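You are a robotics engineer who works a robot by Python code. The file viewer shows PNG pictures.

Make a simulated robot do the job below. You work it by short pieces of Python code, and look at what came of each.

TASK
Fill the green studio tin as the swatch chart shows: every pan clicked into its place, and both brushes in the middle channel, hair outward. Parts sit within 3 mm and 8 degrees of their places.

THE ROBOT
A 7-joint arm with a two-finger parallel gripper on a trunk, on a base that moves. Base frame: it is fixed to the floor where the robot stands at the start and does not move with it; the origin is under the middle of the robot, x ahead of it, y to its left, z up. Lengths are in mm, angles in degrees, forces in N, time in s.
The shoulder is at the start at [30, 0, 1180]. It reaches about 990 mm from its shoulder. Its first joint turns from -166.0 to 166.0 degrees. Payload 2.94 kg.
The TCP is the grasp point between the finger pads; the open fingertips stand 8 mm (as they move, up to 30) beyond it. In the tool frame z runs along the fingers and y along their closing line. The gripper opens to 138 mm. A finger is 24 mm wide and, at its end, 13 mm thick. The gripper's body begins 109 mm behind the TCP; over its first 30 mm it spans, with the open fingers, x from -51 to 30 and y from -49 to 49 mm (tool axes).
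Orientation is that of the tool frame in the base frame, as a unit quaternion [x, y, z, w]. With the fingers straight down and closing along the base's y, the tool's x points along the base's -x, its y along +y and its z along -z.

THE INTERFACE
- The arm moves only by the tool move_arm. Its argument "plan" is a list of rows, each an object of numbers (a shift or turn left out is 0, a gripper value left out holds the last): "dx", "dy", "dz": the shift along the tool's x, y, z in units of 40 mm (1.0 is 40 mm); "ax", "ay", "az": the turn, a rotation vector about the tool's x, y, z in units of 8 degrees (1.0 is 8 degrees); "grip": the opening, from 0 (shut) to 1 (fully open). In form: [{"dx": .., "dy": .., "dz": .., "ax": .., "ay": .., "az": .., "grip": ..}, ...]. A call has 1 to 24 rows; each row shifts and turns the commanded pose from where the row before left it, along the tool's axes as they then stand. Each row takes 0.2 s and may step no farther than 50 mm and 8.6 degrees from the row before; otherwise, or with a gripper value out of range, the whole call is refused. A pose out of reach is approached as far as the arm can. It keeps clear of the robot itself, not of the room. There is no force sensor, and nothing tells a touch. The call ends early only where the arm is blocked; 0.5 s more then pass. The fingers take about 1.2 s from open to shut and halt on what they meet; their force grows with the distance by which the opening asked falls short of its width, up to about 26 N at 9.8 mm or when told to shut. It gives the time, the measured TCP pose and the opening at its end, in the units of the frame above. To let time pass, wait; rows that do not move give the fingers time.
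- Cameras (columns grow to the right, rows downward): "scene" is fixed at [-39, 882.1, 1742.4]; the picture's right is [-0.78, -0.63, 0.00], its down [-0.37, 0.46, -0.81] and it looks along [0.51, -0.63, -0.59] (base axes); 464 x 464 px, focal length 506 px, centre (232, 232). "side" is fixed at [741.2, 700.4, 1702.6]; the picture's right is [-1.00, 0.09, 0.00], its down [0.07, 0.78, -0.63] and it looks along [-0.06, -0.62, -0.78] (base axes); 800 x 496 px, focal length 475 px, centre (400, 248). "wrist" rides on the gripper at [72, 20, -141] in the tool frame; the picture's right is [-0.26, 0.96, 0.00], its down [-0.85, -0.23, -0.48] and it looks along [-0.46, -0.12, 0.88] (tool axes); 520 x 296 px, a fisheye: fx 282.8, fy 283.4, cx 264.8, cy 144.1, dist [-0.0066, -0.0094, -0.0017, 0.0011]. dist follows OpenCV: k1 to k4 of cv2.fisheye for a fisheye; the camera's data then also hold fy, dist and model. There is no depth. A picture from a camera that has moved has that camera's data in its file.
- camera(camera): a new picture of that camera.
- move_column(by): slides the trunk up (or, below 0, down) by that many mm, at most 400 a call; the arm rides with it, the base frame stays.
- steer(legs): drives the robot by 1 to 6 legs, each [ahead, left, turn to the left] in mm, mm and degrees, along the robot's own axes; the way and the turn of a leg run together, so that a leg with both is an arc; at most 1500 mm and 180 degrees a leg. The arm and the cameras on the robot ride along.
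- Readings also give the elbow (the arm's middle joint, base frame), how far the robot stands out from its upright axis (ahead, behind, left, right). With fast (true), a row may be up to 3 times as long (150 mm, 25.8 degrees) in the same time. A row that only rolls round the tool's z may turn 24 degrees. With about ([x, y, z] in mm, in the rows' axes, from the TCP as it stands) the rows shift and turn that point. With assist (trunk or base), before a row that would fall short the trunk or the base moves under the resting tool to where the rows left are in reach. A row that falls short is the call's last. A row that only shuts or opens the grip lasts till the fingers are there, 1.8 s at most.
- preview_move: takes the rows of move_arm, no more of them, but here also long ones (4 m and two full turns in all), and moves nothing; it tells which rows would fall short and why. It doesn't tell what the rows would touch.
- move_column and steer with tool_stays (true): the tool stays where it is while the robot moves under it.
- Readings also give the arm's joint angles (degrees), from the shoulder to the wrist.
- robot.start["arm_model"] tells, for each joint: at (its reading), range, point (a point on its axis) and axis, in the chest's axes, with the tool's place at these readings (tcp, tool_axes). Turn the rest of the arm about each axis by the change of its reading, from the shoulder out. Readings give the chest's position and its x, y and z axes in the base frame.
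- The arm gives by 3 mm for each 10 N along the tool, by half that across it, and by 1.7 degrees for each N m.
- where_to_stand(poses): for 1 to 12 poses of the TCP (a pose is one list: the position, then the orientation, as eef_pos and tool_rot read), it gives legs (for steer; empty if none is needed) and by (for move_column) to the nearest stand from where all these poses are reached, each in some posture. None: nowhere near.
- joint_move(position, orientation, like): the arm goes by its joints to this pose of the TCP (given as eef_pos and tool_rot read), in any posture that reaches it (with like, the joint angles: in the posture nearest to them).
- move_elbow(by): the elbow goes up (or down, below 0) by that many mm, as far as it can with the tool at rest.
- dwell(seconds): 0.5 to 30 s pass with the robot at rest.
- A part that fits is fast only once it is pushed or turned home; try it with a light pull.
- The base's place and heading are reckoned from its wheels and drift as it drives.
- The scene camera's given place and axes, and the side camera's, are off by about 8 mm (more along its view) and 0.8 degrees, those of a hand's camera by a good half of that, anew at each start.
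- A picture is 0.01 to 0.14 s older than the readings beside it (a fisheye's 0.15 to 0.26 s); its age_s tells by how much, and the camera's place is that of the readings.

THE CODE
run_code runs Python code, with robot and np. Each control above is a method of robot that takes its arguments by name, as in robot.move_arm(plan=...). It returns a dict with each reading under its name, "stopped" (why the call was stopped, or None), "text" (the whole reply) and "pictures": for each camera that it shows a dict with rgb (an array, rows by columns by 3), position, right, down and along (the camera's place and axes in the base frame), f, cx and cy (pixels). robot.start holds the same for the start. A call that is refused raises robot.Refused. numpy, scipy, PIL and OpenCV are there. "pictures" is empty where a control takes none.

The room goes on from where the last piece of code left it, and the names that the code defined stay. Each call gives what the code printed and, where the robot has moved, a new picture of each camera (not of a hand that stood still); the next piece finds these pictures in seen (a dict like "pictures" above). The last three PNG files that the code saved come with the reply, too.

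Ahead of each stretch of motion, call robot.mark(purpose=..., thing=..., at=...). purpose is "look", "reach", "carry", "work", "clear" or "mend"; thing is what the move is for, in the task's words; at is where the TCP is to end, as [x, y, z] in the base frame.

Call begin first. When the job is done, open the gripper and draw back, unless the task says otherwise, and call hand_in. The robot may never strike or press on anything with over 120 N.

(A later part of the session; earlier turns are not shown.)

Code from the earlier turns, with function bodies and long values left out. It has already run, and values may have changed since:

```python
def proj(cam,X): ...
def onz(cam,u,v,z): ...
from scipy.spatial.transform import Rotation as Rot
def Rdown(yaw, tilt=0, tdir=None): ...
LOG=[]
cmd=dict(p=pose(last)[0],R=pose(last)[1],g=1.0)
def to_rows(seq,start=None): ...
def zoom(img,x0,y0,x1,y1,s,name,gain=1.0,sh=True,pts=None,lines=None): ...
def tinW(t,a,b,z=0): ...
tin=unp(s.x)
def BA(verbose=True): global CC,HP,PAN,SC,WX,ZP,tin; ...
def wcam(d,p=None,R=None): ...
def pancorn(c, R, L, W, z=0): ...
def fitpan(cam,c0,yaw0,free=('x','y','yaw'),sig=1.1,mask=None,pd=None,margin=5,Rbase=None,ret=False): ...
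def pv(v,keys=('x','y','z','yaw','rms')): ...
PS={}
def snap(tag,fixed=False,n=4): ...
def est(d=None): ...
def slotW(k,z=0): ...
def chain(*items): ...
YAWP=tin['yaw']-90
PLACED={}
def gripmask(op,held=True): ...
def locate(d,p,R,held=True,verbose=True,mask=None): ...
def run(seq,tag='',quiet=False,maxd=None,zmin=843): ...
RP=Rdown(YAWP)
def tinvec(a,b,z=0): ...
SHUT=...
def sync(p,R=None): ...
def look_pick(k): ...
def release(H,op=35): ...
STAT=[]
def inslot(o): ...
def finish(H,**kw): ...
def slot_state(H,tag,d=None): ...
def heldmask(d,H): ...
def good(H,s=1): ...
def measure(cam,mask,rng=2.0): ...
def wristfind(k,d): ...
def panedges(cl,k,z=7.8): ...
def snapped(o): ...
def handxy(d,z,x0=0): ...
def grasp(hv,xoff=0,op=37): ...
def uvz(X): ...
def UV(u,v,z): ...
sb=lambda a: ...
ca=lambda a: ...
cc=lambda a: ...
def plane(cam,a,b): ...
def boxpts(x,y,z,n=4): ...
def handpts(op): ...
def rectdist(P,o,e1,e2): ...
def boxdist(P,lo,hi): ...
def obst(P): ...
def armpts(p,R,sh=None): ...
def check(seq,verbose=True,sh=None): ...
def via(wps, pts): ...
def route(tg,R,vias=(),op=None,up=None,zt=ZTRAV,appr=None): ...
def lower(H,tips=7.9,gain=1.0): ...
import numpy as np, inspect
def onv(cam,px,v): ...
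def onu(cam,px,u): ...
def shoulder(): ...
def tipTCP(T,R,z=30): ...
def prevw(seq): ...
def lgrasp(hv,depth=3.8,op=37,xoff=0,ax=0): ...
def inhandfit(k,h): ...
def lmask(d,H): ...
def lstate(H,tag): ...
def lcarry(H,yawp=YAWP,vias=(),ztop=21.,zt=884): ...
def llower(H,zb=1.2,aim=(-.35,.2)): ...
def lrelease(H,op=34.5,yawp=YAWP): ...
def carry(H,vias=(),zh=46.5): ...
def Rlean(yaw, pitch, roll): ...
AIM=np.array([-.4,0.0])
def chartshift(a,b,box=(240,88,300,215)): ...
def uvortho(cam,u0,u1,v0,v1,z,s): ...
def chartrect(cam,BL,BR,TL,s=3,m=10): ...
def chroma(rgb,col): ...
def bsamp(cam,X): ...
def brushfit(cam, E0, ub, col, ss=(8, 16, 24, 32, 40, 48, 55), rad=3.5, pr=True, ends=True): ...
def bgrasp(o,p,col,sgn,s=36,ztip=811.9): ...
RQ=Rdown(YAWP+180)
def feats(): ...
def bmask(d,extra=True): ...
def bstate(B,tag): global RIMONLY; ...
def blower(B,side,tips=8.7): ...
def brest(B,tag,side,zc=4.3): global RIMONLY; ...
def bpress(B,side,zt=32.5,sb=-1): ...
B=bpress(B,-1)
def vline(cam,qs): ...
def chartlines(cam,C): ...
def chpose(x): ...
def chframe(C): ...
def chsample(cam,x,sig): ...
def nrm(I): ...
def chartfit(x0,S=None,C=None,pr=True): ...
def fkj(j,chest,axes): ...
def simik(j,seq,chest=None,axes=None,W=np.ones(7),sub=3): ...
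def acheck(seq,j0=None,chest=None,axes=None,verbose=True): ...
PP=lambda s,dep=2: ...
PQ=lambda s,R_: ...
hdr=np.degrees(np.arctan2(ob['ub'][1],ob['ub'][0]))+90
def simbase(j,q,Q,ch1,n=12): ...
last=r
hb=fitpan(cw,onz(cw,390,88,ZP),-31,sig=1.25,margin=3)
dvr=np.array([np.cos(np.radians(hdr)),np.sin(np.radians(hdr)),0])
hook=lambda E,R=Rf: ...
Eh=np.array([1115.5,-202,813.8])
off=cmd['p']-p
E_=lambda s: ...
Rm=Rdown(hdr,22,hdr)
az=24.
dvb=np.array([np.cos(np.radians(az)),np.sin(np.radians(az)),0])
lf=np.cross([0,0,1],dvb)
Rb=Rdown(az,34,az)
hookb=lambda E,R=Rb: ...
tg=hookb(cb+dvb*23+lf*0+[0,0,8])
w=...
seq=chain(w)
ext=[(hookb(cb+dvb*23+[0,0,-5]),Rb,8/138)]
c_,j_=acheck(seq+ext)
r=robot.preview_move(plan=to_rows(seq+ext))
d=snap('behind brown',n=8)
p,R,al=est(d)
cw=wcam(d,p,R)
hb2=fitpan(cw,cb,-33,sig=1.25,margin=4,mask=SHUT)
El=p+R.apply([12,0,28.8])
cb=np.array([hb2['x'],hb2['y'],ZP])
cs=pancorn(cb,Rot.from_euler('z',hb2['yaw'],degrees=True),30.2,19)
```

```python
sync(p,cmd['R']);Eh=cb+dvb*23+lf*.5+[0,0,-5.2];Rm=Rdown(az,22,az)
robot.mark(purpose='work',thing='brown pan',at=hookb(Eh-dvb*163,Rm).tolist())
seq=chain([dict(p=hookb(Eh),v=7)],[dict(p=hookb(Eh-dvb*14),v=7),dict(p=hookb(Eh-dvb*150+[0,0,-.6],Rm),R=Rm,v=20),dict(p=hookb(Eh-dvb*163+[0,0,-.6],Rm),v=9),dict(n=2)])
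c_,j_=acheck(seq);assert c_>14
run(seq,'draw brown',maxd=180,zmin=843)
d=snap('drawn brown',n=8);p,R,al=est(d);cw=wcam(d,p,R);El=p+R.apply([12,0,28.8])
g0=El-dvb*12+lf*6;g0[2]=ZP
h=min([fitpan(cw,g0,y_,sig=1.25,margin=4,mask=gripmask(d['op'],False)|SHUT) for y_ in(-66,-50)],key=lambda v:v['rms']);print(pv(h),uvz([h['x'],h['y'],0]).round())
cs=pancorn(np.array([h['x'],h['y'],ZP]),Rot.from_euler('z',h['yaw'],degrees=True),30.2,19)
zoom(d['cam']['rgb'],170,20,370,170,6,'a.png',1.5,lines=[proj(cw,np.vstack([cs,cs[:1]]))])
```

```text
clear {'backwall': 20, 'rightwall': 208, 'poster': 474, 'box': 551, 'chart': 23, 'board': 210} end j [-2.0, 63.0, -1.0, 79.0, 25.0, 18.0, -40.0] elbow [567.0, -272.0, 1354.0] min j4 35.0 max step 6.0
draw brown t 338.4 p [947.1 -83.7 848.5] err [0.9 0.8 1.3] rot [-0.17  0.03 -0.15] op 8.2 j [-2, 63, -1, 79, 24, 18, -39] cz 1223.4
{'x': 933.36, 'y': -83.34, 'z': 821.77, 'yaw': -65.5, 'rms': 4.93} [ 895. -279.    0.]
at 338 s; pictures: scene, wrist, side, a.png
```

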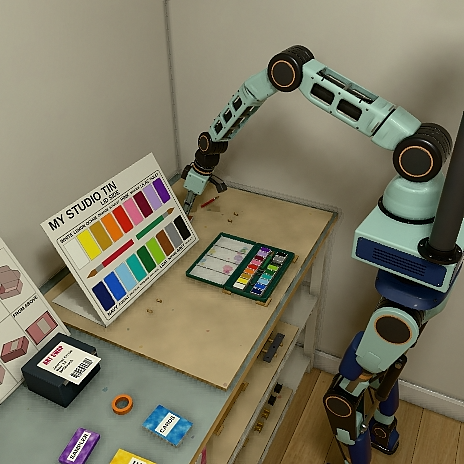

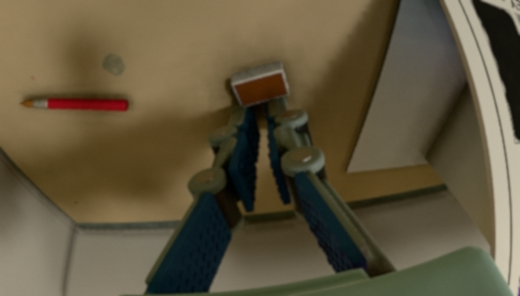

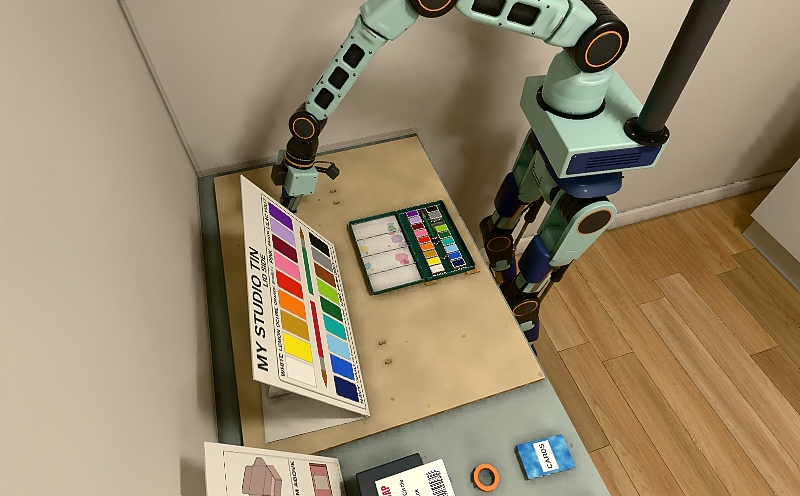

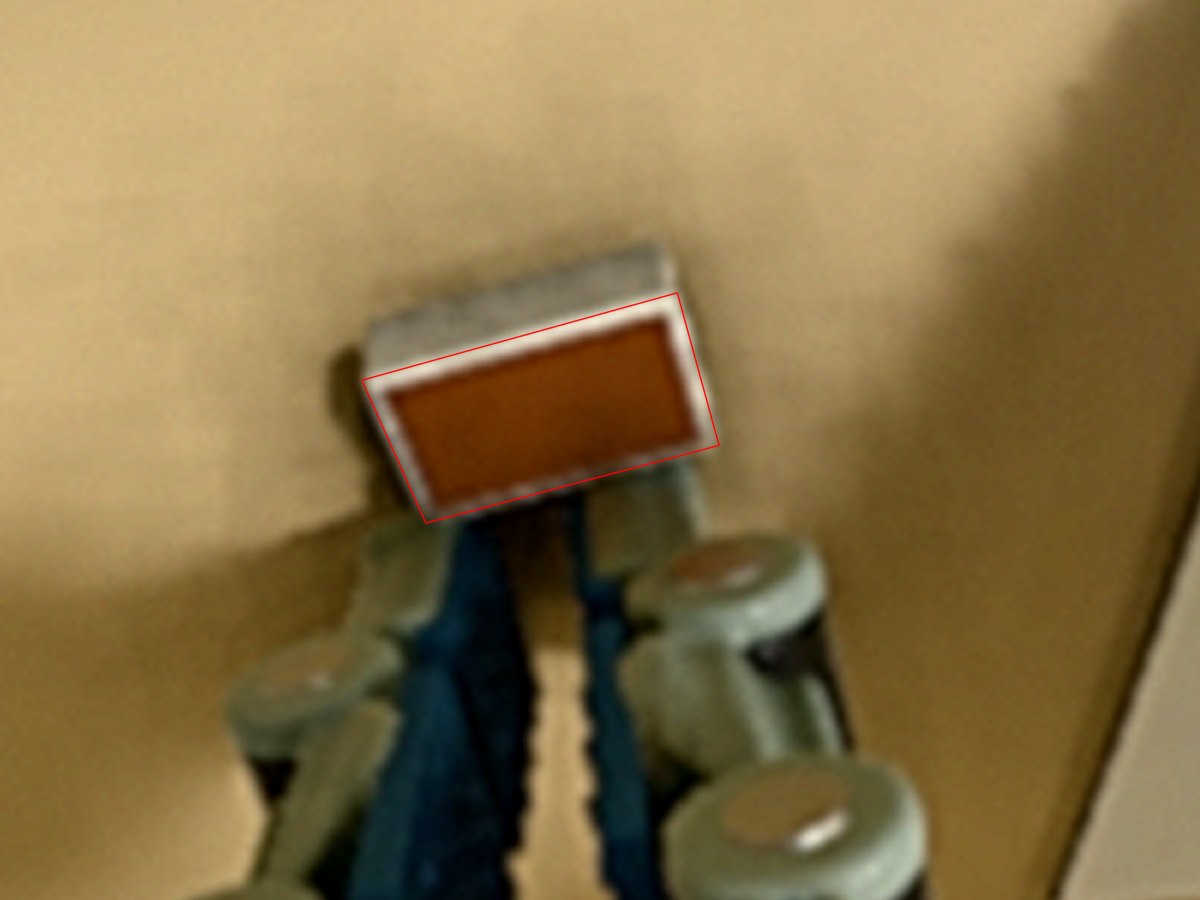

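```python
PS['brown']=h;sync(p,R)
Rg=Rdown(h['yaw']+90);tg=np.array([h['x'],h['y'],ZP+40])
seq=chain([dict(p=p+dvb*4+[0,0,16],v=14)],[dict(p=tg+[0,0,2],R=Rg,op=41),dict(p=tg,n=.7),dict(n=2)])
c_,j_=acheck(seq);assert c_>12
print('lowest tip',[round(float(min((q+Q.apply([sx,sy*(g_*69+13),30]))[2] for sx in(-12,12) for sy in(-1,1))-ZP),1) for q,Q,g_ in seq])
r=robot.preview_move(plan=to_rows(seq));assert 'fall short' not in r['text'],r['text']
robot.mark(purpose='reach',thing='brown pan',at=[h['x'],h['y'],ZP+26.7])
run(seq,'hover brown',maxd=60)
hv=look_pick('brown')
```

```text
clear {'backwall': 154, 'rightwall': 210, 'poster': 492, 'box': 552, 'chart': 19, 'board': 245} end j [-11.0, 73.0, -15.0, 51.0, 17.0, 57.0, -23.0] elbow [586.0, -230.0, 1295.0] min j4 51.0 max step 13.0
lowest tip [1.1, 9.1, 9.5, 10.5, 11.3, 10.4, 10.0, 10.0]
hover brown t 340.3 p [933.4 -83.3 862. ] err [0.  0.  0.2] rot [-0.11 -0.02 -0.16] op 40.4 j [-11, 73, -14, 51, 16, 57, -23] cz 1223.4
wrist brown {'x': 932.87, 'y': -82.78, 'z': 821.77, 'yaw': -66.43, 'rms': 5.36} zfree 825.5 vs side [-0.5  0.6 -0.9] off [ 0.2 -0.3  0.3]
at 340 s; pictures: scene, wrist, side, a.png
```

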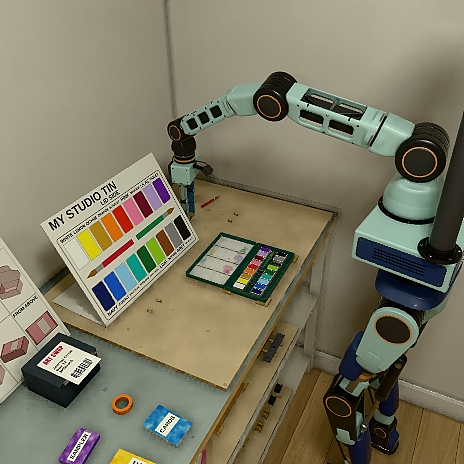

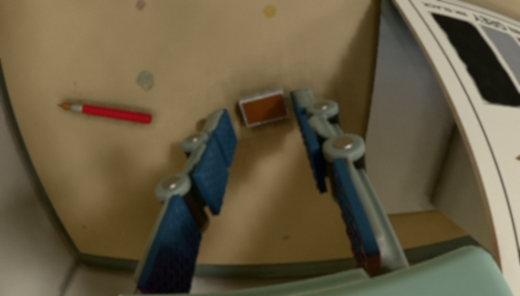

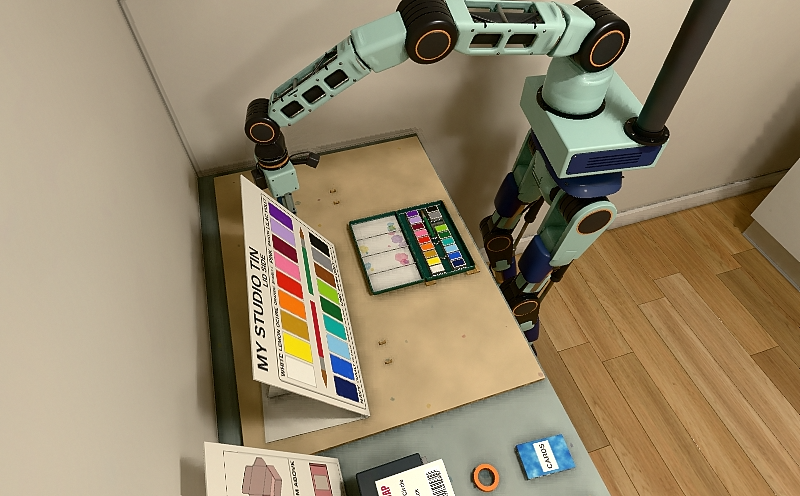

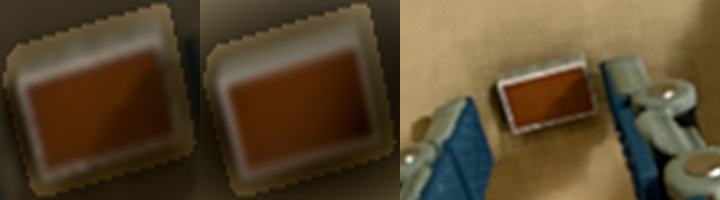

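```python
DEPTH=3.2;PS['brown']=hv['h'];H=grasp(hv)
sync(H['p'],H['R']);tg=slotW('brown',49)-RP.apply([0,-.4,0])
w=route(tg,RP,[UV(760,-285,884)],up=18);seq=chain(w,[dict(n=2)]);c_,j_=acheck(seq);assert c_>14
r=robot.preview_move(plan=to_rows(seq[:24]));assert 'fall short' not in r['text'],r['text']
robot.mark(purpose='carry',thing='brown pan',at=slotW('brown',39).tolist())
run(seq,'over slot brown',maxd=500)
d=snap('over slot brown',n=6);p,R,al=est(d);m=heldmask(d,H);res_=[]
for dx in(-4,-2,0,2,4):
    for dy in(-4,-2,0,2,4):
        ms=measure(wcam(d,p+[dx,dy,0],R),m,1.3);res_.append((sum(x[2] for x in ms),len(ms),dx,dy))
res_.sort(reverse=True);print(res_[:4])
pl,Rl=locate(d,p+[res_[0][2],res_[0][3],0],R,mask=m);print('drift',(pl-p).round(2),np.degrees((Rl*R.inv()).as_rotvec()).round(2))
cl=wcam(d,pl,Rl);L_=[proj(cl,tinW(tin,a_+np.array([-8.8,8.8,8.8,-8.8,-8.8]),b_+np.array([-14.4,-14.4,14.4,14.4,-14.4]),z_)) for a_,b_,z_ in PLACED.values()]
zoom(d['cam']['rgb'],170,0,390,180,5.5,'a.png',1.4,lines=L_)
```

```text
grasp brown t 341.7 p [933.  -84.5 849. ] err [ 0.3 -2.1  0.7] rot [-0.11 -0.02 -0.26] op 30.1 j [-10, 75, -14, 51, 17, 56, -22] cz 1223.4
  grip depth 3.5 opening 30.1
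clear {'backwall': 166, 'rightwall': 219, 'poster': 495, 'box': 456, 'chart': 21, 'board': 276} end j [-34.0, 40.0, -18.0, 135.0, 62.0, 13.0, 41.0] elbow [467.0, -135.0, 1478.0] min j4 56.0 max step 9.0
over slot brown t 345.4 p [578.8 -66.5 869.4] err [ 1.3 -2.3  1.2] rot [0.22 0.27 0.4 ] op 30.1 j [-31, 41, -15, 135, 62, 11, 39] cz 1230.0
[(np.float64(2158.4029736450257), 44, 2, 2), (np.float64(1475.1905207707764), 30, 4, 2), (np.float64(1439.8849723081019), 29, 0, 2), (np.float64(1412.2242532287662), 31, -2, 0)]
locate [-0.35 -0.38  0.3   0.13 -0.08 -0.32] nA 30 nB 13 rms 0.09
drift [1.65 1.62 0.3 ] [ 0.13 -0.08 -0.32]
at 345 s; pictures: scene, wrist, side, a.png
```

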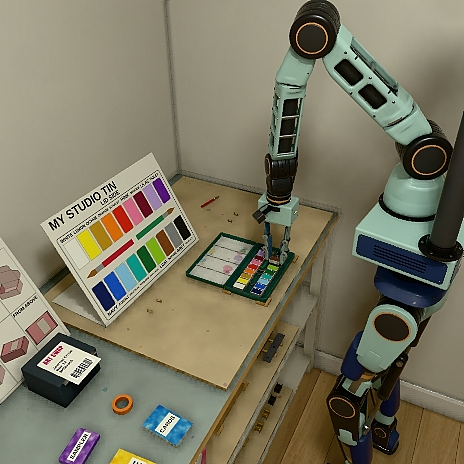

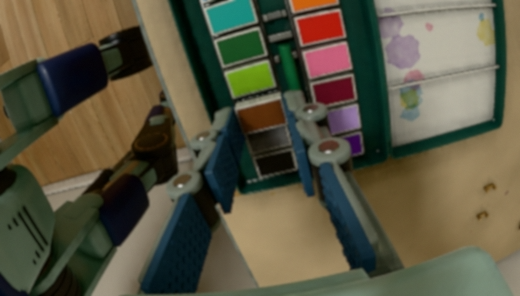

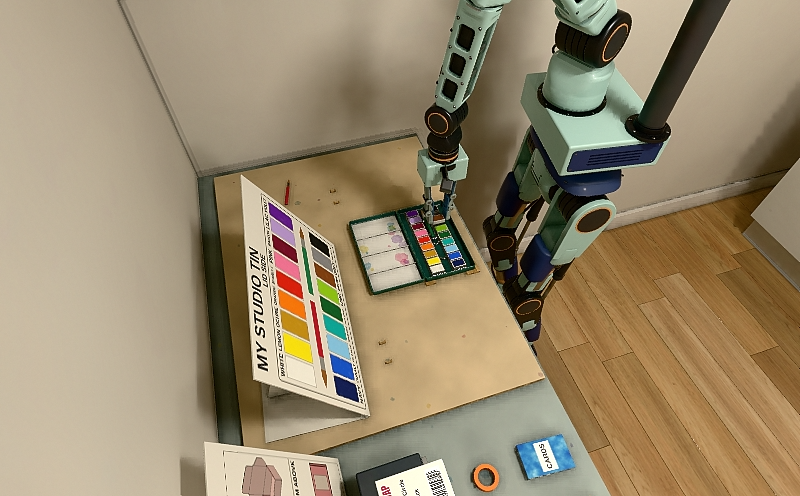

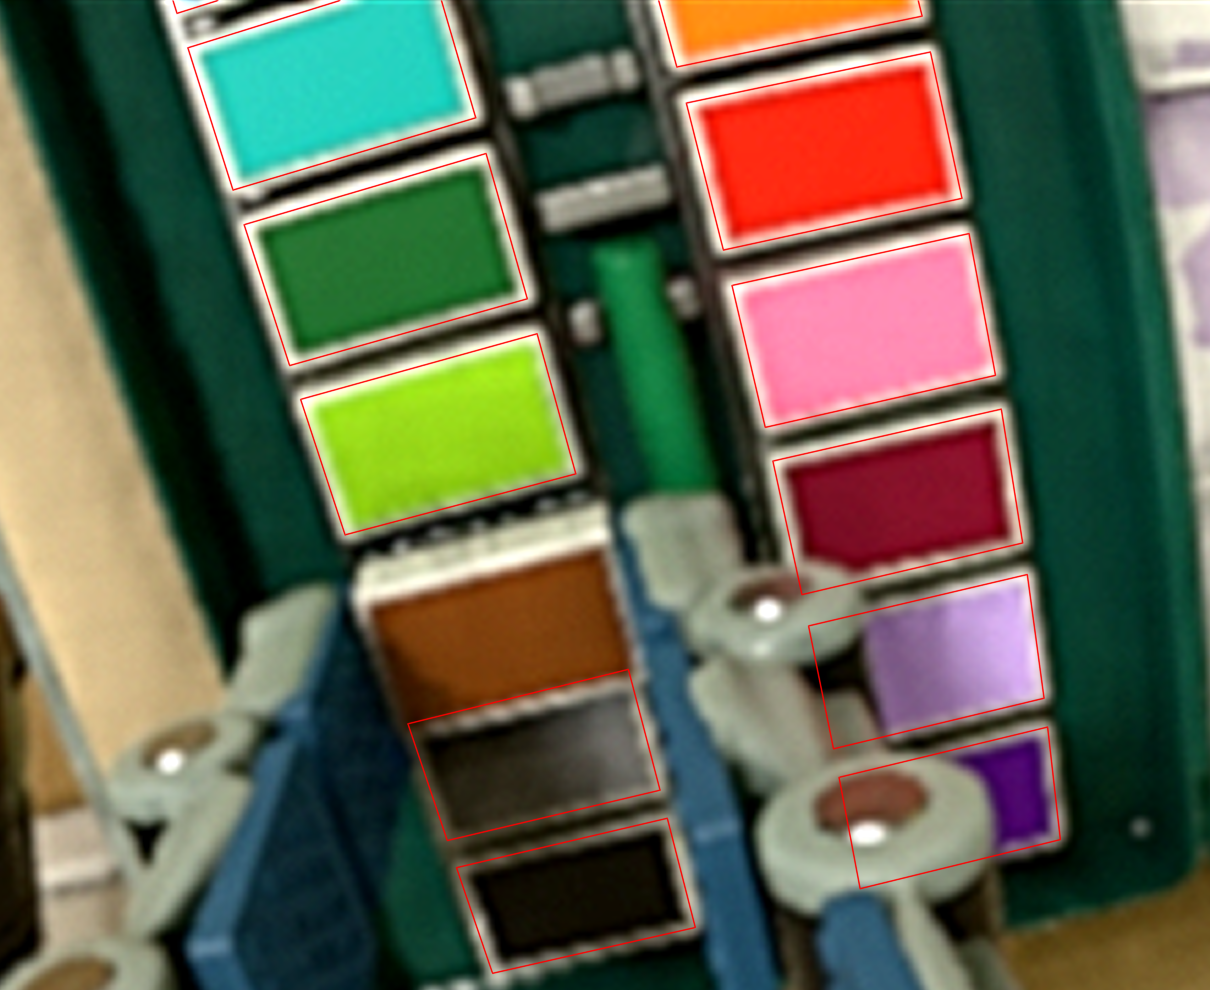

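```python
_est0=est;DR=np.array([1.65,1.62,0.]);DY=-.3
def est(d=None):
    p,R,al=_est0(d);Rz=Rot.from_euler('z',DY,degrees=True);return tin['c']+Rz.apply(p-tin['c'])+DR+[.26,0,0],Rz*R,al
H['yawfix']=0.;H=slot_state(H,'over slot');H['xfix']=H['x']
H=lower(H,tips=10.2)
```

```text
locate [ 0.01 -0.06  0.33  0.12 -0.06 -0.05] nA 30 nB 13 rms 0.1
  inhand x 1.45 w 15.70/8.87 yaw -0.41 | bottom offset a 0.98 b 2.15 z 13.27 yaw 0.04 tips 19.8
lower brown t 346.4 p [576.3 -68.8 859.8] err [ 0.9 -2.5  1.2] rot [0.3 0.2 0.4] op 30.1 j [-27, 42, -11, 135, 64, 9, 37] cz 1230.0
locate [ 0.47 -0.09  0.33  0.14 -0.03  0.05] nA 27 nB 14 rms 0.11
  inhand x 1.37 w 15.67/8.92 yaw -0.61 | bottom offset a -0.31 b -0.17 z 4.59 yaw 0.17 tips 11.1
at 346 s; pictures: scene, wrist, side, b.png
```

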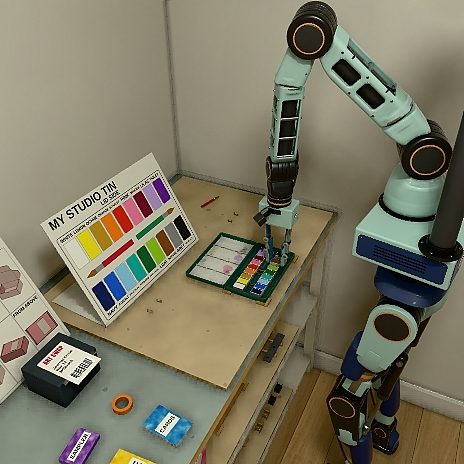

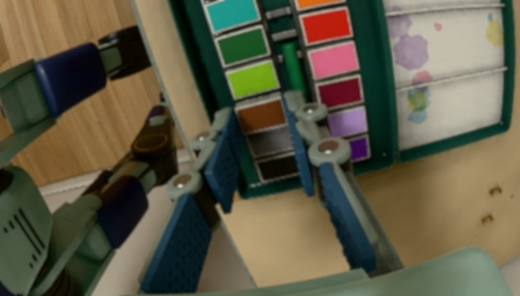

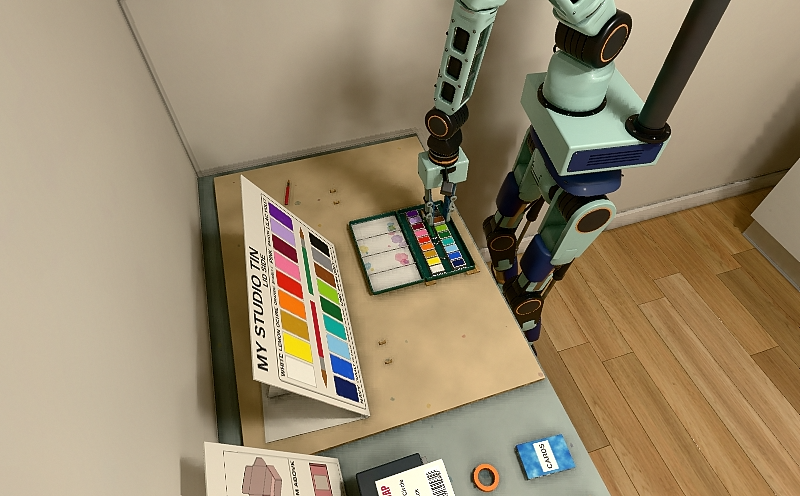

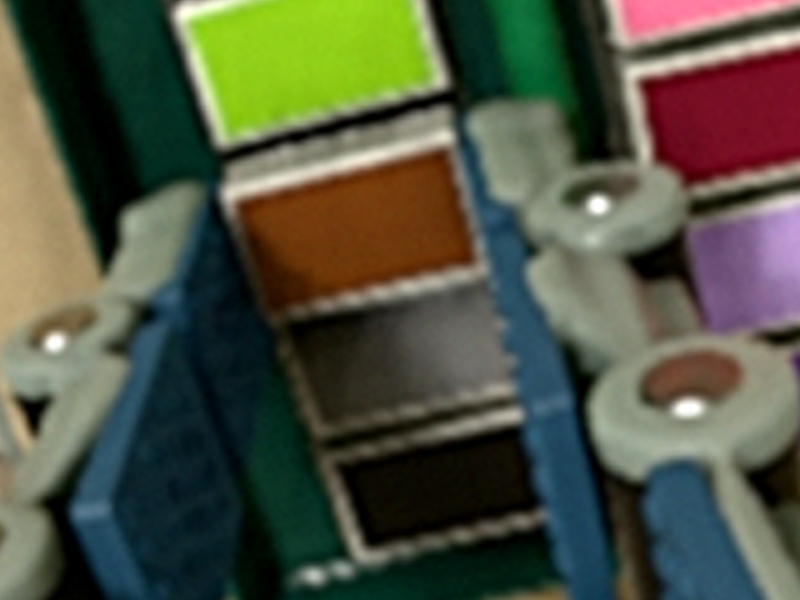

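```python
def good(H,s=1): 
    e=H['e'][:2]-AIM;return abs(e[0])<.5*s and abs(e[1])<.42*s and abs(H['ye'])<1.0*s and H['tips']<10.3
AIM=np.array([-.4,-.05])
H=lower(H,tips=9.4)
if not good(H): H=lower(H,tips=9.4)
if good(H,1.1):
    e=H['e'].copy();H=release(H);STAT.append((H['k'],e,H['o']))
    if inslot(H['o']): H=finish(H)
```

```text
lower brown t 347.1 p [576.8 -67.8 857.8] err [ 1.3 -1.4  0.9] rot [0.3 0.2 0.4] op 30.1 j [-27, 42, -11, 135, 64, 8, 36] cz 1230.0
locate [-0.03  0.16  0.46  0.13 -0.02  0.02] nA 27 nB 14 rms 0.11
  inhand x 1.40 w 15.60/8.89 yaw -0.41 | bottom offset a -0.51 b -0.04 z 2.47 yaw 0.14 tips 9.0
release brown t 348.7 p [576.2 -68.4 863.7] err [ 0.7 -2.   0.8] rot [0.22 0.27 0.4 ] op 34.4 j [-29, 41, -12, 135, 63, 10, 38] cz 1230.0
locate [ 0.13  0.37 -0.21  0.14 -0.03 -0.03] nA 27 nB 14 rms 0.1
brown {'a': 0.18, 'wa': 17.68, 'yaw': -0.19, 'b': 0.51, 'wb': 28.64}
  hand [-1.32 -0.24 44.73]
press brown t 350.3 p [574.3 -66.6 856.1] err [-1.2 -1.6  8.4] rot [0.3 0.2 0.4] op 0.0 j [-26, 43, -9, 135, 65, 7, 36] cz 1230.4
  pressed to hand z 36.5 (seat 36.0)
lift brown t 351.2 p [576.3 -69.3 868.6] err [ 0.8 -4.3  1.4] rot [0.3 0.2 0.4] op 41.1 j [-30, 41, -14, 135, 63, 10, 39] cz 1232.0
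locate [-2.13  1.44 -1.21  0.15  0.01 -0.05] nA 27 nB 15 rms 0.1
brown {'a': -0.07, 'wa': 17.67, 'yaw': -0.16, 'b': 0.15, 'wb': 28.68}
  hand [-0.3  -0.59 48.66]
SNAPPED brown
at 351 s; pictures: scene, wrist, side, b.png
```

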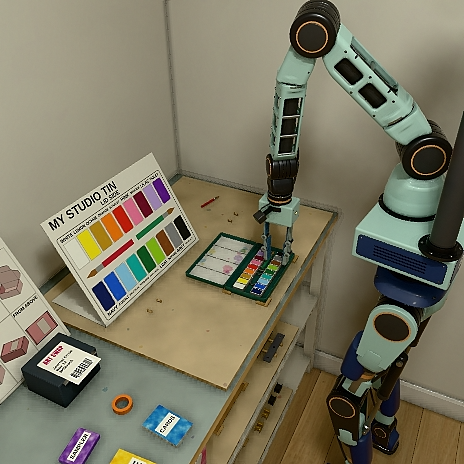

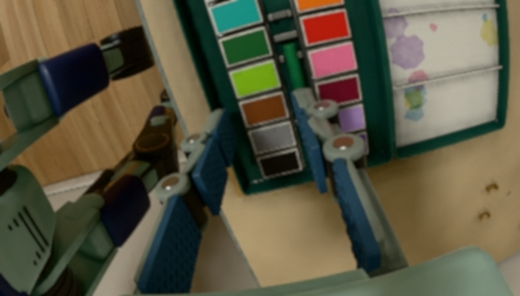

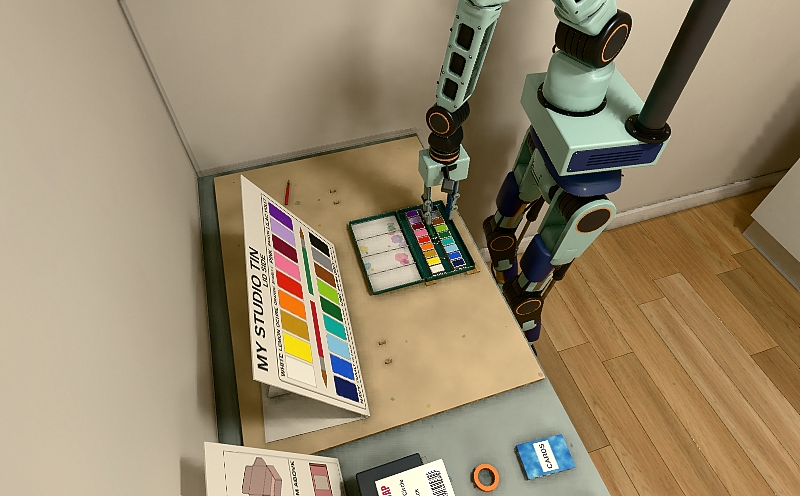

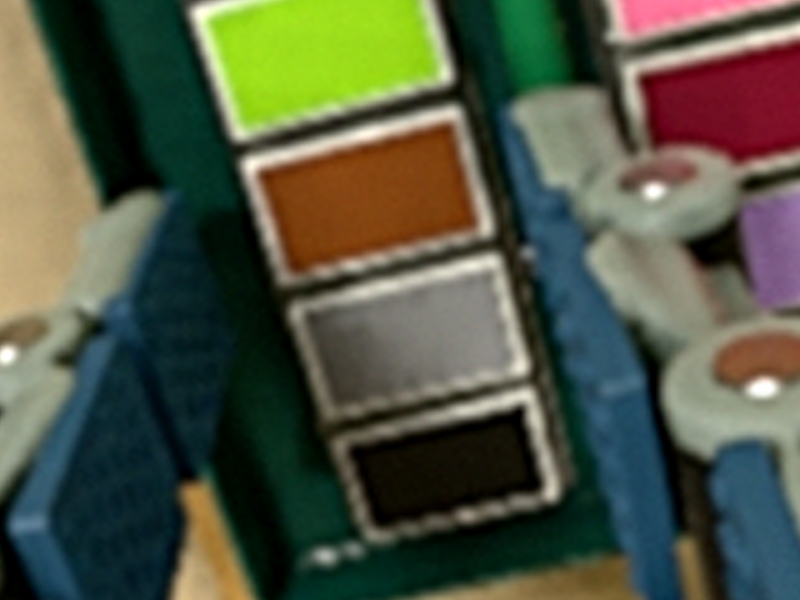

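```python
d_=[x for x in LOG if x['tag']=='hover brown'][-1];c_=wcam(d_,d_['p'],d_['R'])
e0=onz(c_,151,119,814.8);e1_=onz(c_,58,104,814.8);print(e0,e1_,np.linalg.norm(e1_-e0))
Rz=Rot.from_euler('z',DY,degrees=True);fix=lambda X:tin['c']+Rz.apply(X-tin['c'])+DR+[.26,0,0]
E0=fix(e0);ub=fix(e1_)-E0;ub/=np.linalg.norm(ub);hd=np.degrees(np.arctan2(ub[1],ub[0]));print(E0,hd)
p,R,al=est();sync(p,R);G=E0+ub*33;Rg=Rdown(hd);tg=G+[0,0,29.5+12]
seq=chain(route(tg,Rg,op=20,zt=880),[dict(n=2)]);c_,j_=acheck(seq);assert c_>20
r=robot.preview_move(plan=to_rows(seq+[(tg-[0,0,15],Rg,.14)]));assert 'fall short' not in r['text'],r['text']
robot.mark(purpose='reach',thing='red brush',at=(G+[0,0,26.5]).tolist())
run(seq,'hover red brush',maxd=500)
d=snap('hover red brush',n=8);p,R,al=est(d);cw=wcam(d,p,R)
o=brushfit(cw,E0,ub,'red',ss=(6,12,18,24,32,40,48,55))
zoom(d['cam']['rgb'],180,20,360,190,6,'a.png',1.4,lines=[proj(cw,[o['E0']+o['ub']*(o['s1']+s) for s in(-61,0)]+[o['E0']+o['ub']*o['s1']+[4,0,0]]+[o['E0']+o['ub']*(o['s1']+s) for s in(0,31)])])
```

```text
[ 954.84652972 -164.33647356  814.8       ] [ 952.18636312 -255.5705311   814.8       ] 91.27283134496875
[ 955.97457589 -164.60886345  814.8       ] -91.97013450772243
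clear {'backwall': 159, 'rightwall': 107, 'poster': 516, 'box': 467, 'chart': 78, 'board': 265} end j [-8.0, 82.0, -39.0, 44.0, 44.0, 64.0, 76.0] elbow [594.0, -259.0, 1257.0] min j4 44.0 max step 12.0
hover red brush t 354.0 p [ 954.2 -196.9  856.6] err [-0.6  0.7  0.3] rot [-0.16  0.    0.19] op 19.8 j [-8, 82, -39, 44, 43, 64, 76] cz 1231.7
brush [ 955.05 -164.58  814.8 ] heading -91.15 {'w': 7.09, 'res': 0.16, 's0': 3.2, 's1': 64.2}
at 354 s; pictures: scene, wrist, side, a.png
```

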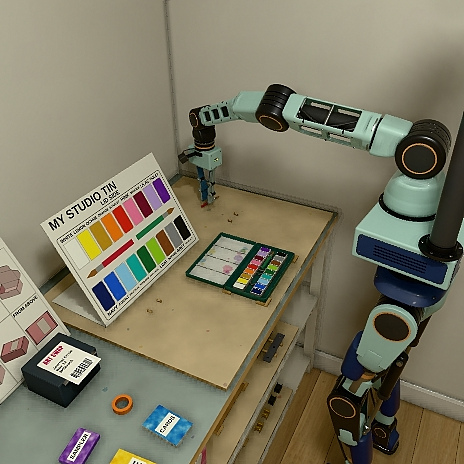

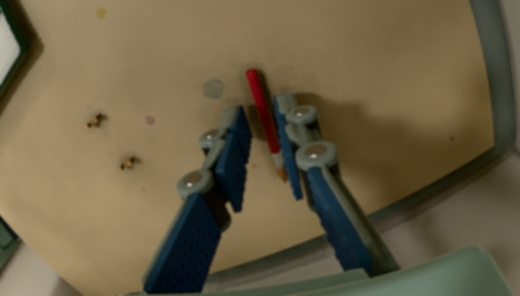

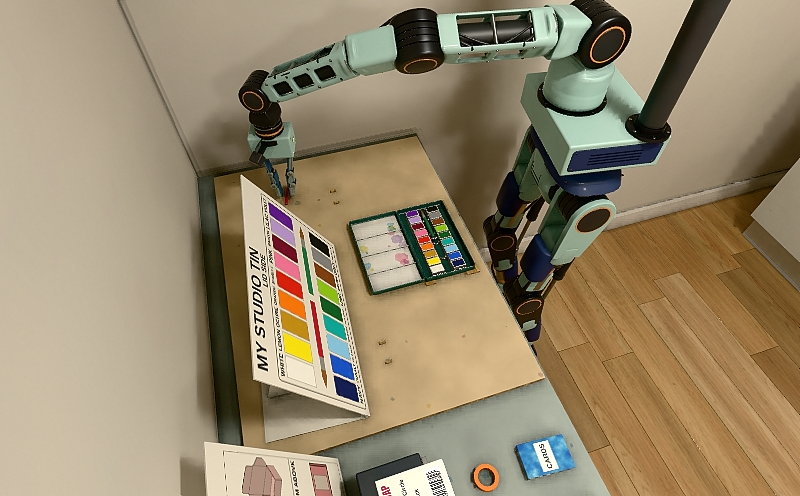

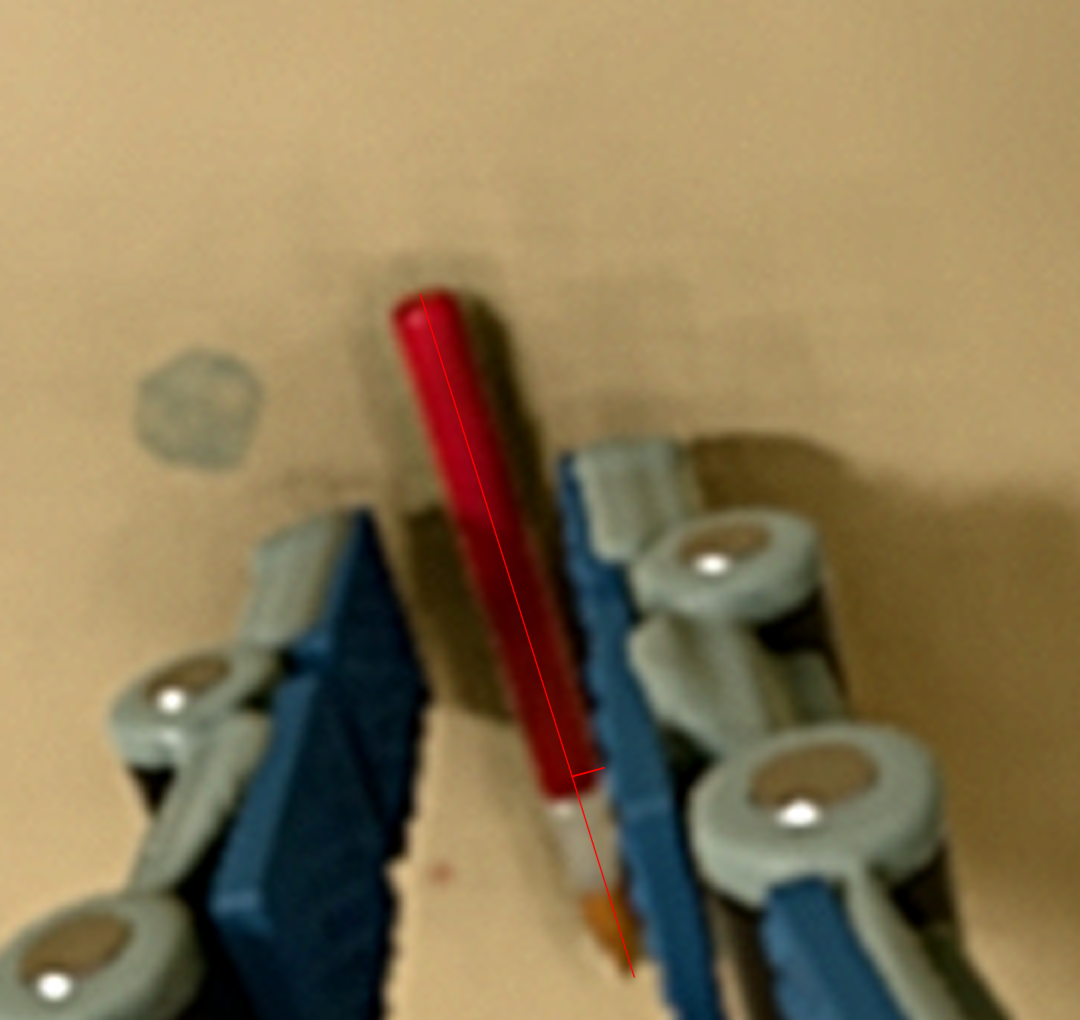

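```python
BG=B;B=bgrasp(o,p,'red',-1,s=36.5,ztip=811.7)
o1=brushfit(B['c'],o['E0'],o['ub'],'red',ss=(7,11,15,19));print(B['p'],last['opening'])
for nm_,X in(('end (hover)',o['E0']+o['ub']*o['s0']),('end (held)',o1['E0']+o1['ub']*o1['s0'])): print(nm_,B['R'].inv().apply(X-B['p']).round(2))
```

```text
down red brush t 355.2 p [ 953.2 -201.8  841.7] err [-1.7  0.3  0.5] rot [-0.24 -0.08  0.02] op 13.4 j [-8, 83, -38, 43, 43, 64, 75] cz 1231.7
tips at 813.2
grasp brush t 356.2 p [ 952.3 -201.2  841.3] err [-2.6  0.9  1.5] rot [0.   0.   0.18] op 7.9 j [-7, 83, -38, 43, 43, 63, 75] cz 1231.6
brush [ 954.1  -164.56  814.8 ] heading -91.54 {'w': 7.06, 'res': 0.04, 's0': 3.4, 's1': 52.1}
[ 953.77898282 -200.95901184  841.64879827] 7.9
end (hover) [33.21  0.48 26.84]
end (held) [33.01 -0.49 26.84]
at 356 s; pictures: scene, wrist, side, a.png
```

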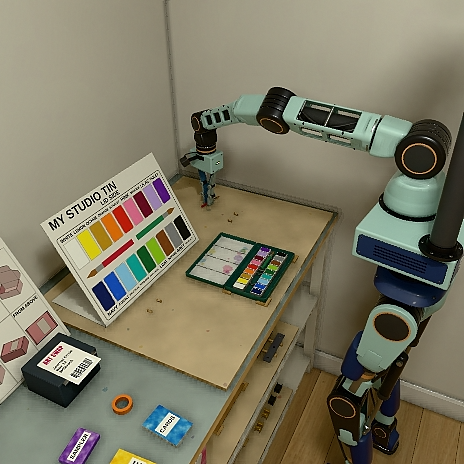

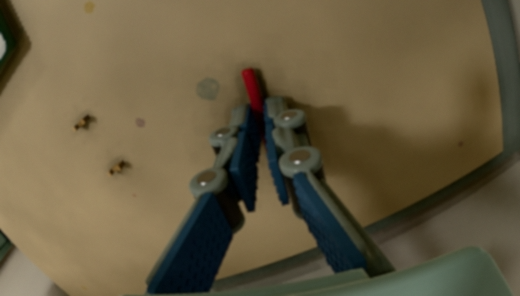

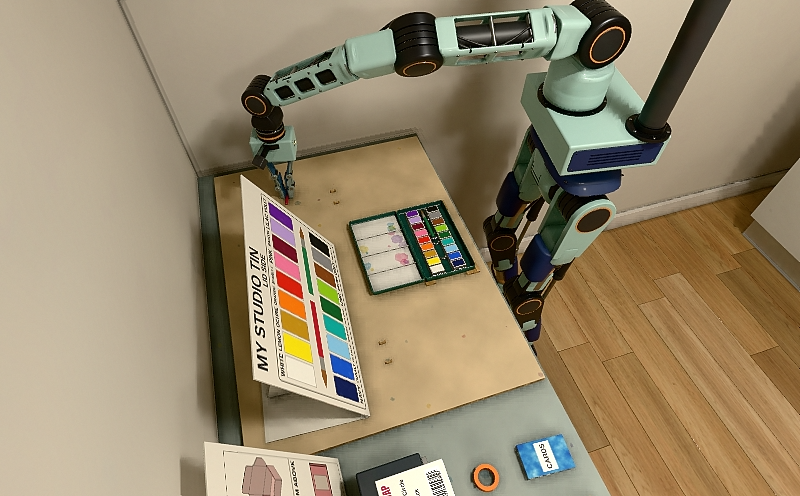

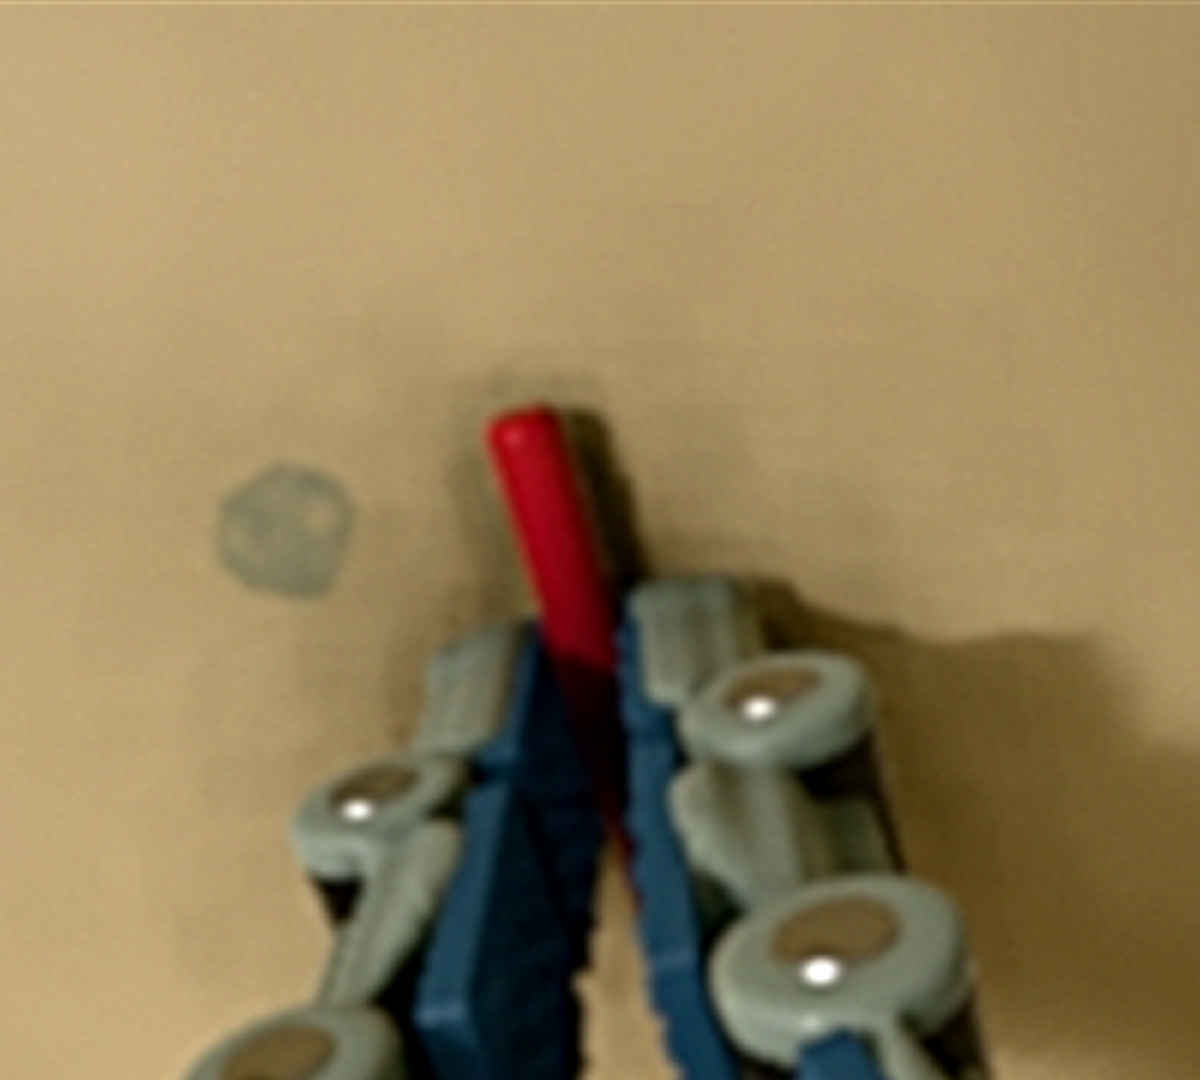

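```python
B['f']=np.array([33.1-61,-.25,26.6]);sync(B['p'],B['R'])
tg=tinW(tin,65.4,0,19.5)[0]-RQ.apply(B['f'])
w=route(tg,RQ,vias=[UV(715,-285,884)],up=18,zt=882)
y0=np.degrees(np.arctan2(*(-B['R'].apply([1,0,0]))[[1,0]]));print(y0)
P_=[x['p'] for x in w[1:4]];L=np.cumsum([0]+[np.linalg.norm(P_[i+1]-P_[i]) for i in range(2)])
for i in(1,2): w[1+i]['R']=Rdown(y0+(YAWP+180-y0)*L[i]/L[-1]);w[1+i]['w']=8.5
seq=chain(w,[dict(n=2)]);c_,j_=acheck(seq);print(len(seq))
r=robot.preview_move(plan=to_rows(seq[1::2]));print(r['text'])
assert c_>25 and 'fall short' not in r['text']
robot.mark(purpose='carry',thing='red brush',at=(tg-[0,0,8]).tolist())
run(seq,'red brush over channel',maxd=600,zmin=842)
B=bstate(B,'red over channel')
```

```text
-91.2915427271528
clear {'backwall': 169, 'rightwall': 110, 'poster': 463, 'box': 403, 'chart': 82, 'board': 272} end j [-27.0, 42.0, 2.0, 126.0, -8.0, 11.0, -62.0] elbow [485.0, -148.0, 1474.0] min j4 49.0 max step 10.0
28
every row is in reach
red brush over channel t 362.4 p [581.4  19.  862.1] err [-3.3 -1.6 -3.2] rot [-0.22 -0.27  0.24] op 7.4 j [-28, 43, 2, 127, -8, 10, -61] cz 1233.8
locate [ 0.51 -1.44 -1.7   0.   -0.1  -0.05] nA 23 nB 11 rms 0.25
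  ferrule [64.09 -0.73 15.53] handle end [ 3.1  -0.9  15.83] db/da deg 0.16 tips 13.6
at 362 s; pictures: scene, wrist, side, a.png
```

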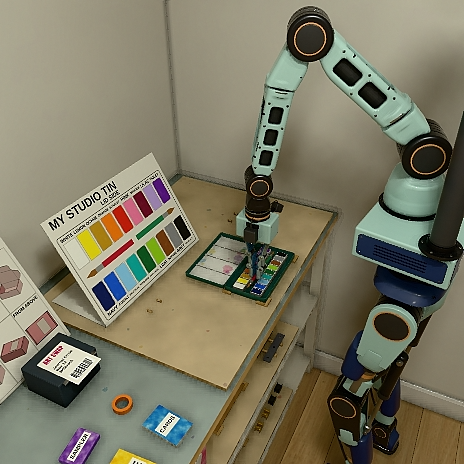

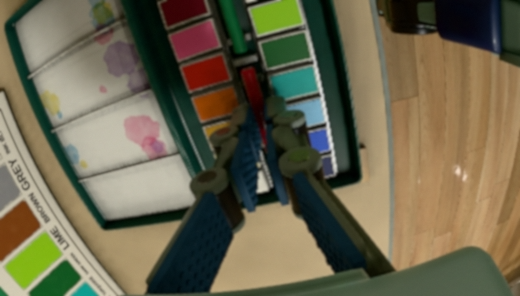

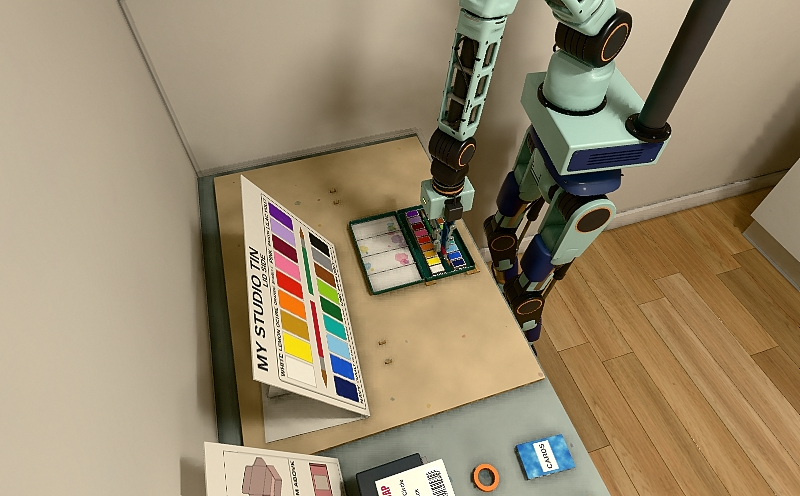

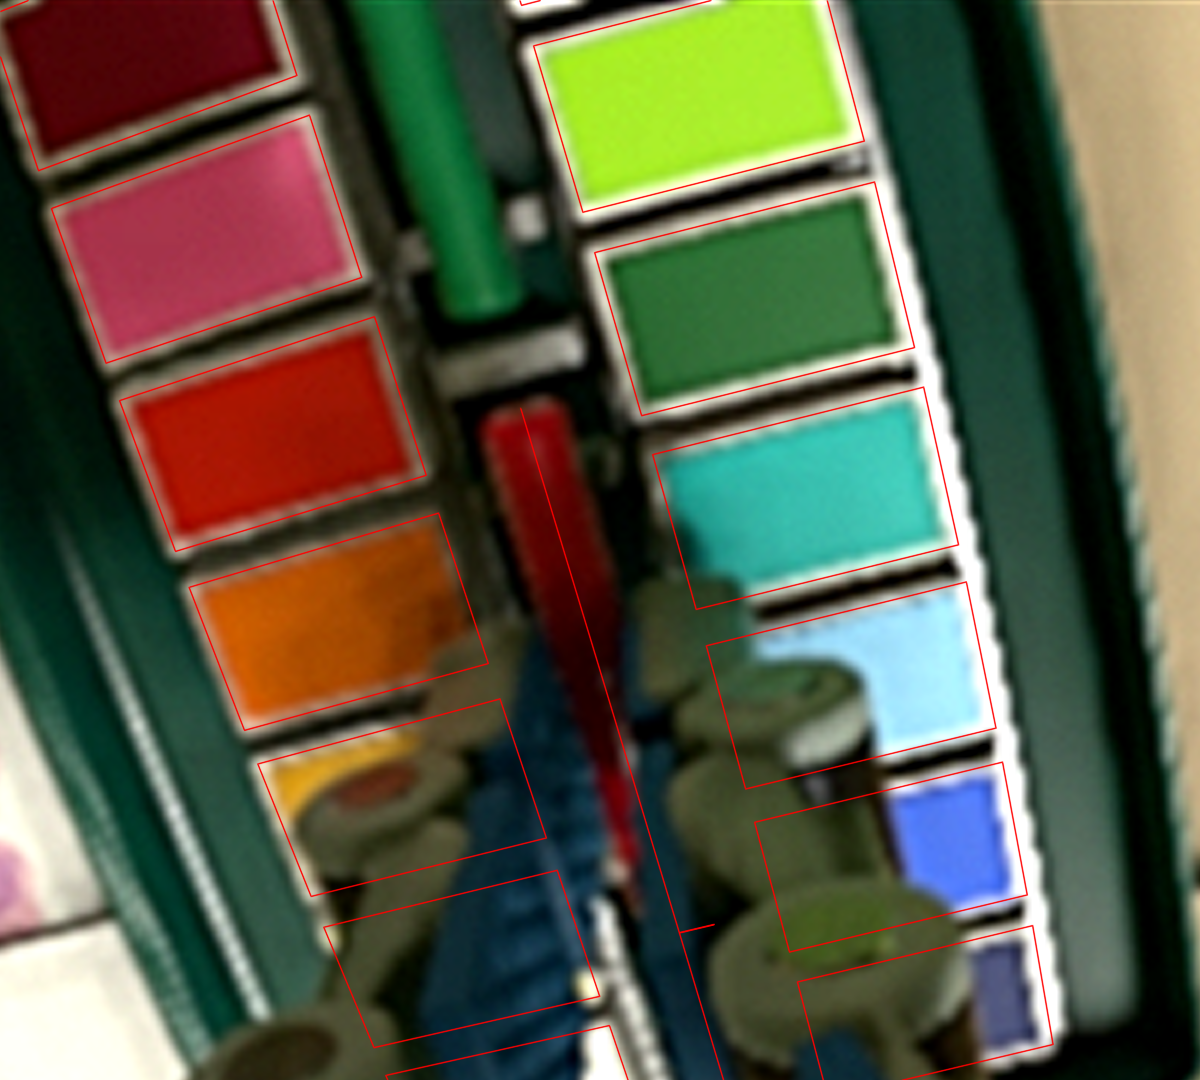

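```python
def blower(B,side,tips=8.7,af=65.5):
    dl=tinvec(side*af-B['fe'][0],-(B['fe'][1]+B['he'][1])/2,tips-B['tips']);R=cmd['R'];assert np.linalg.norm(dl)<14
    if abs(B['ye'])>.7: R=Rot.from_euler('z',B['ye'],degrees=True)*R
    run(chain([dict(p=cmd['p']+dl,R=R,v=4),dict(n=2)]),'lower brush',maxd=14)
    return bstate(B,'brush low')
okb=lambda B:abs(B['fe'][0]-65.5)<1.1 and abs(B['fe'][1])<.65 and abs(B['he'][1])<.65 and 8.0<B['tips']<10
B=blower(B,1)
if not okb(B): B=blower(B,1)
if okb(B):
    robot.mark(purpose='work',thing='red brush',at=(B['pl']-[0,0,1]).tolist())
    run(chain(17,[dict(n=.8),dict(p=cmd['p']+[0,0,7],op=22,v=7),dict(n=1.8)]),'release red brush',maxd=9)
    B=brest(B,'red released',1)
```

```text
lower brush t 363.3 p [582.5  20.2 857.2] err [-2.7 -2.  -3.2] rot [-0.22 -0.27  0.24] op 7.4 j [-28, 44, 2, 126, -8, 10, -61] cz 1233.8
locate [ 0.19 -0.53 -0.75  0.02 -0.09 -0.14] nA 23 nB 12 rms 0.22
  ferrule [65.99  0.3  11.18] handle end [ 4.99  0.04 11.46] db/da deg 0.24 tips 9.2
release red brush t 364.7 p [582.7  19.5 865.2] err [-2.5 -2.7 -2.2] rot [-0.22 -0.27  0.24] op 21.3 j [-28, 42, 2, 127, -8, 11, -61] cz 1233.8
locate [-0.66 -1.05 -1.75 -0.   -0.06 -0.04] nA 21 nB 11 rms 0.24
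hand [37.26 -0.85 44.83] cam [-28. -21. 181.]
at 365 s; pictures: scene, wrist, side, a.png
```

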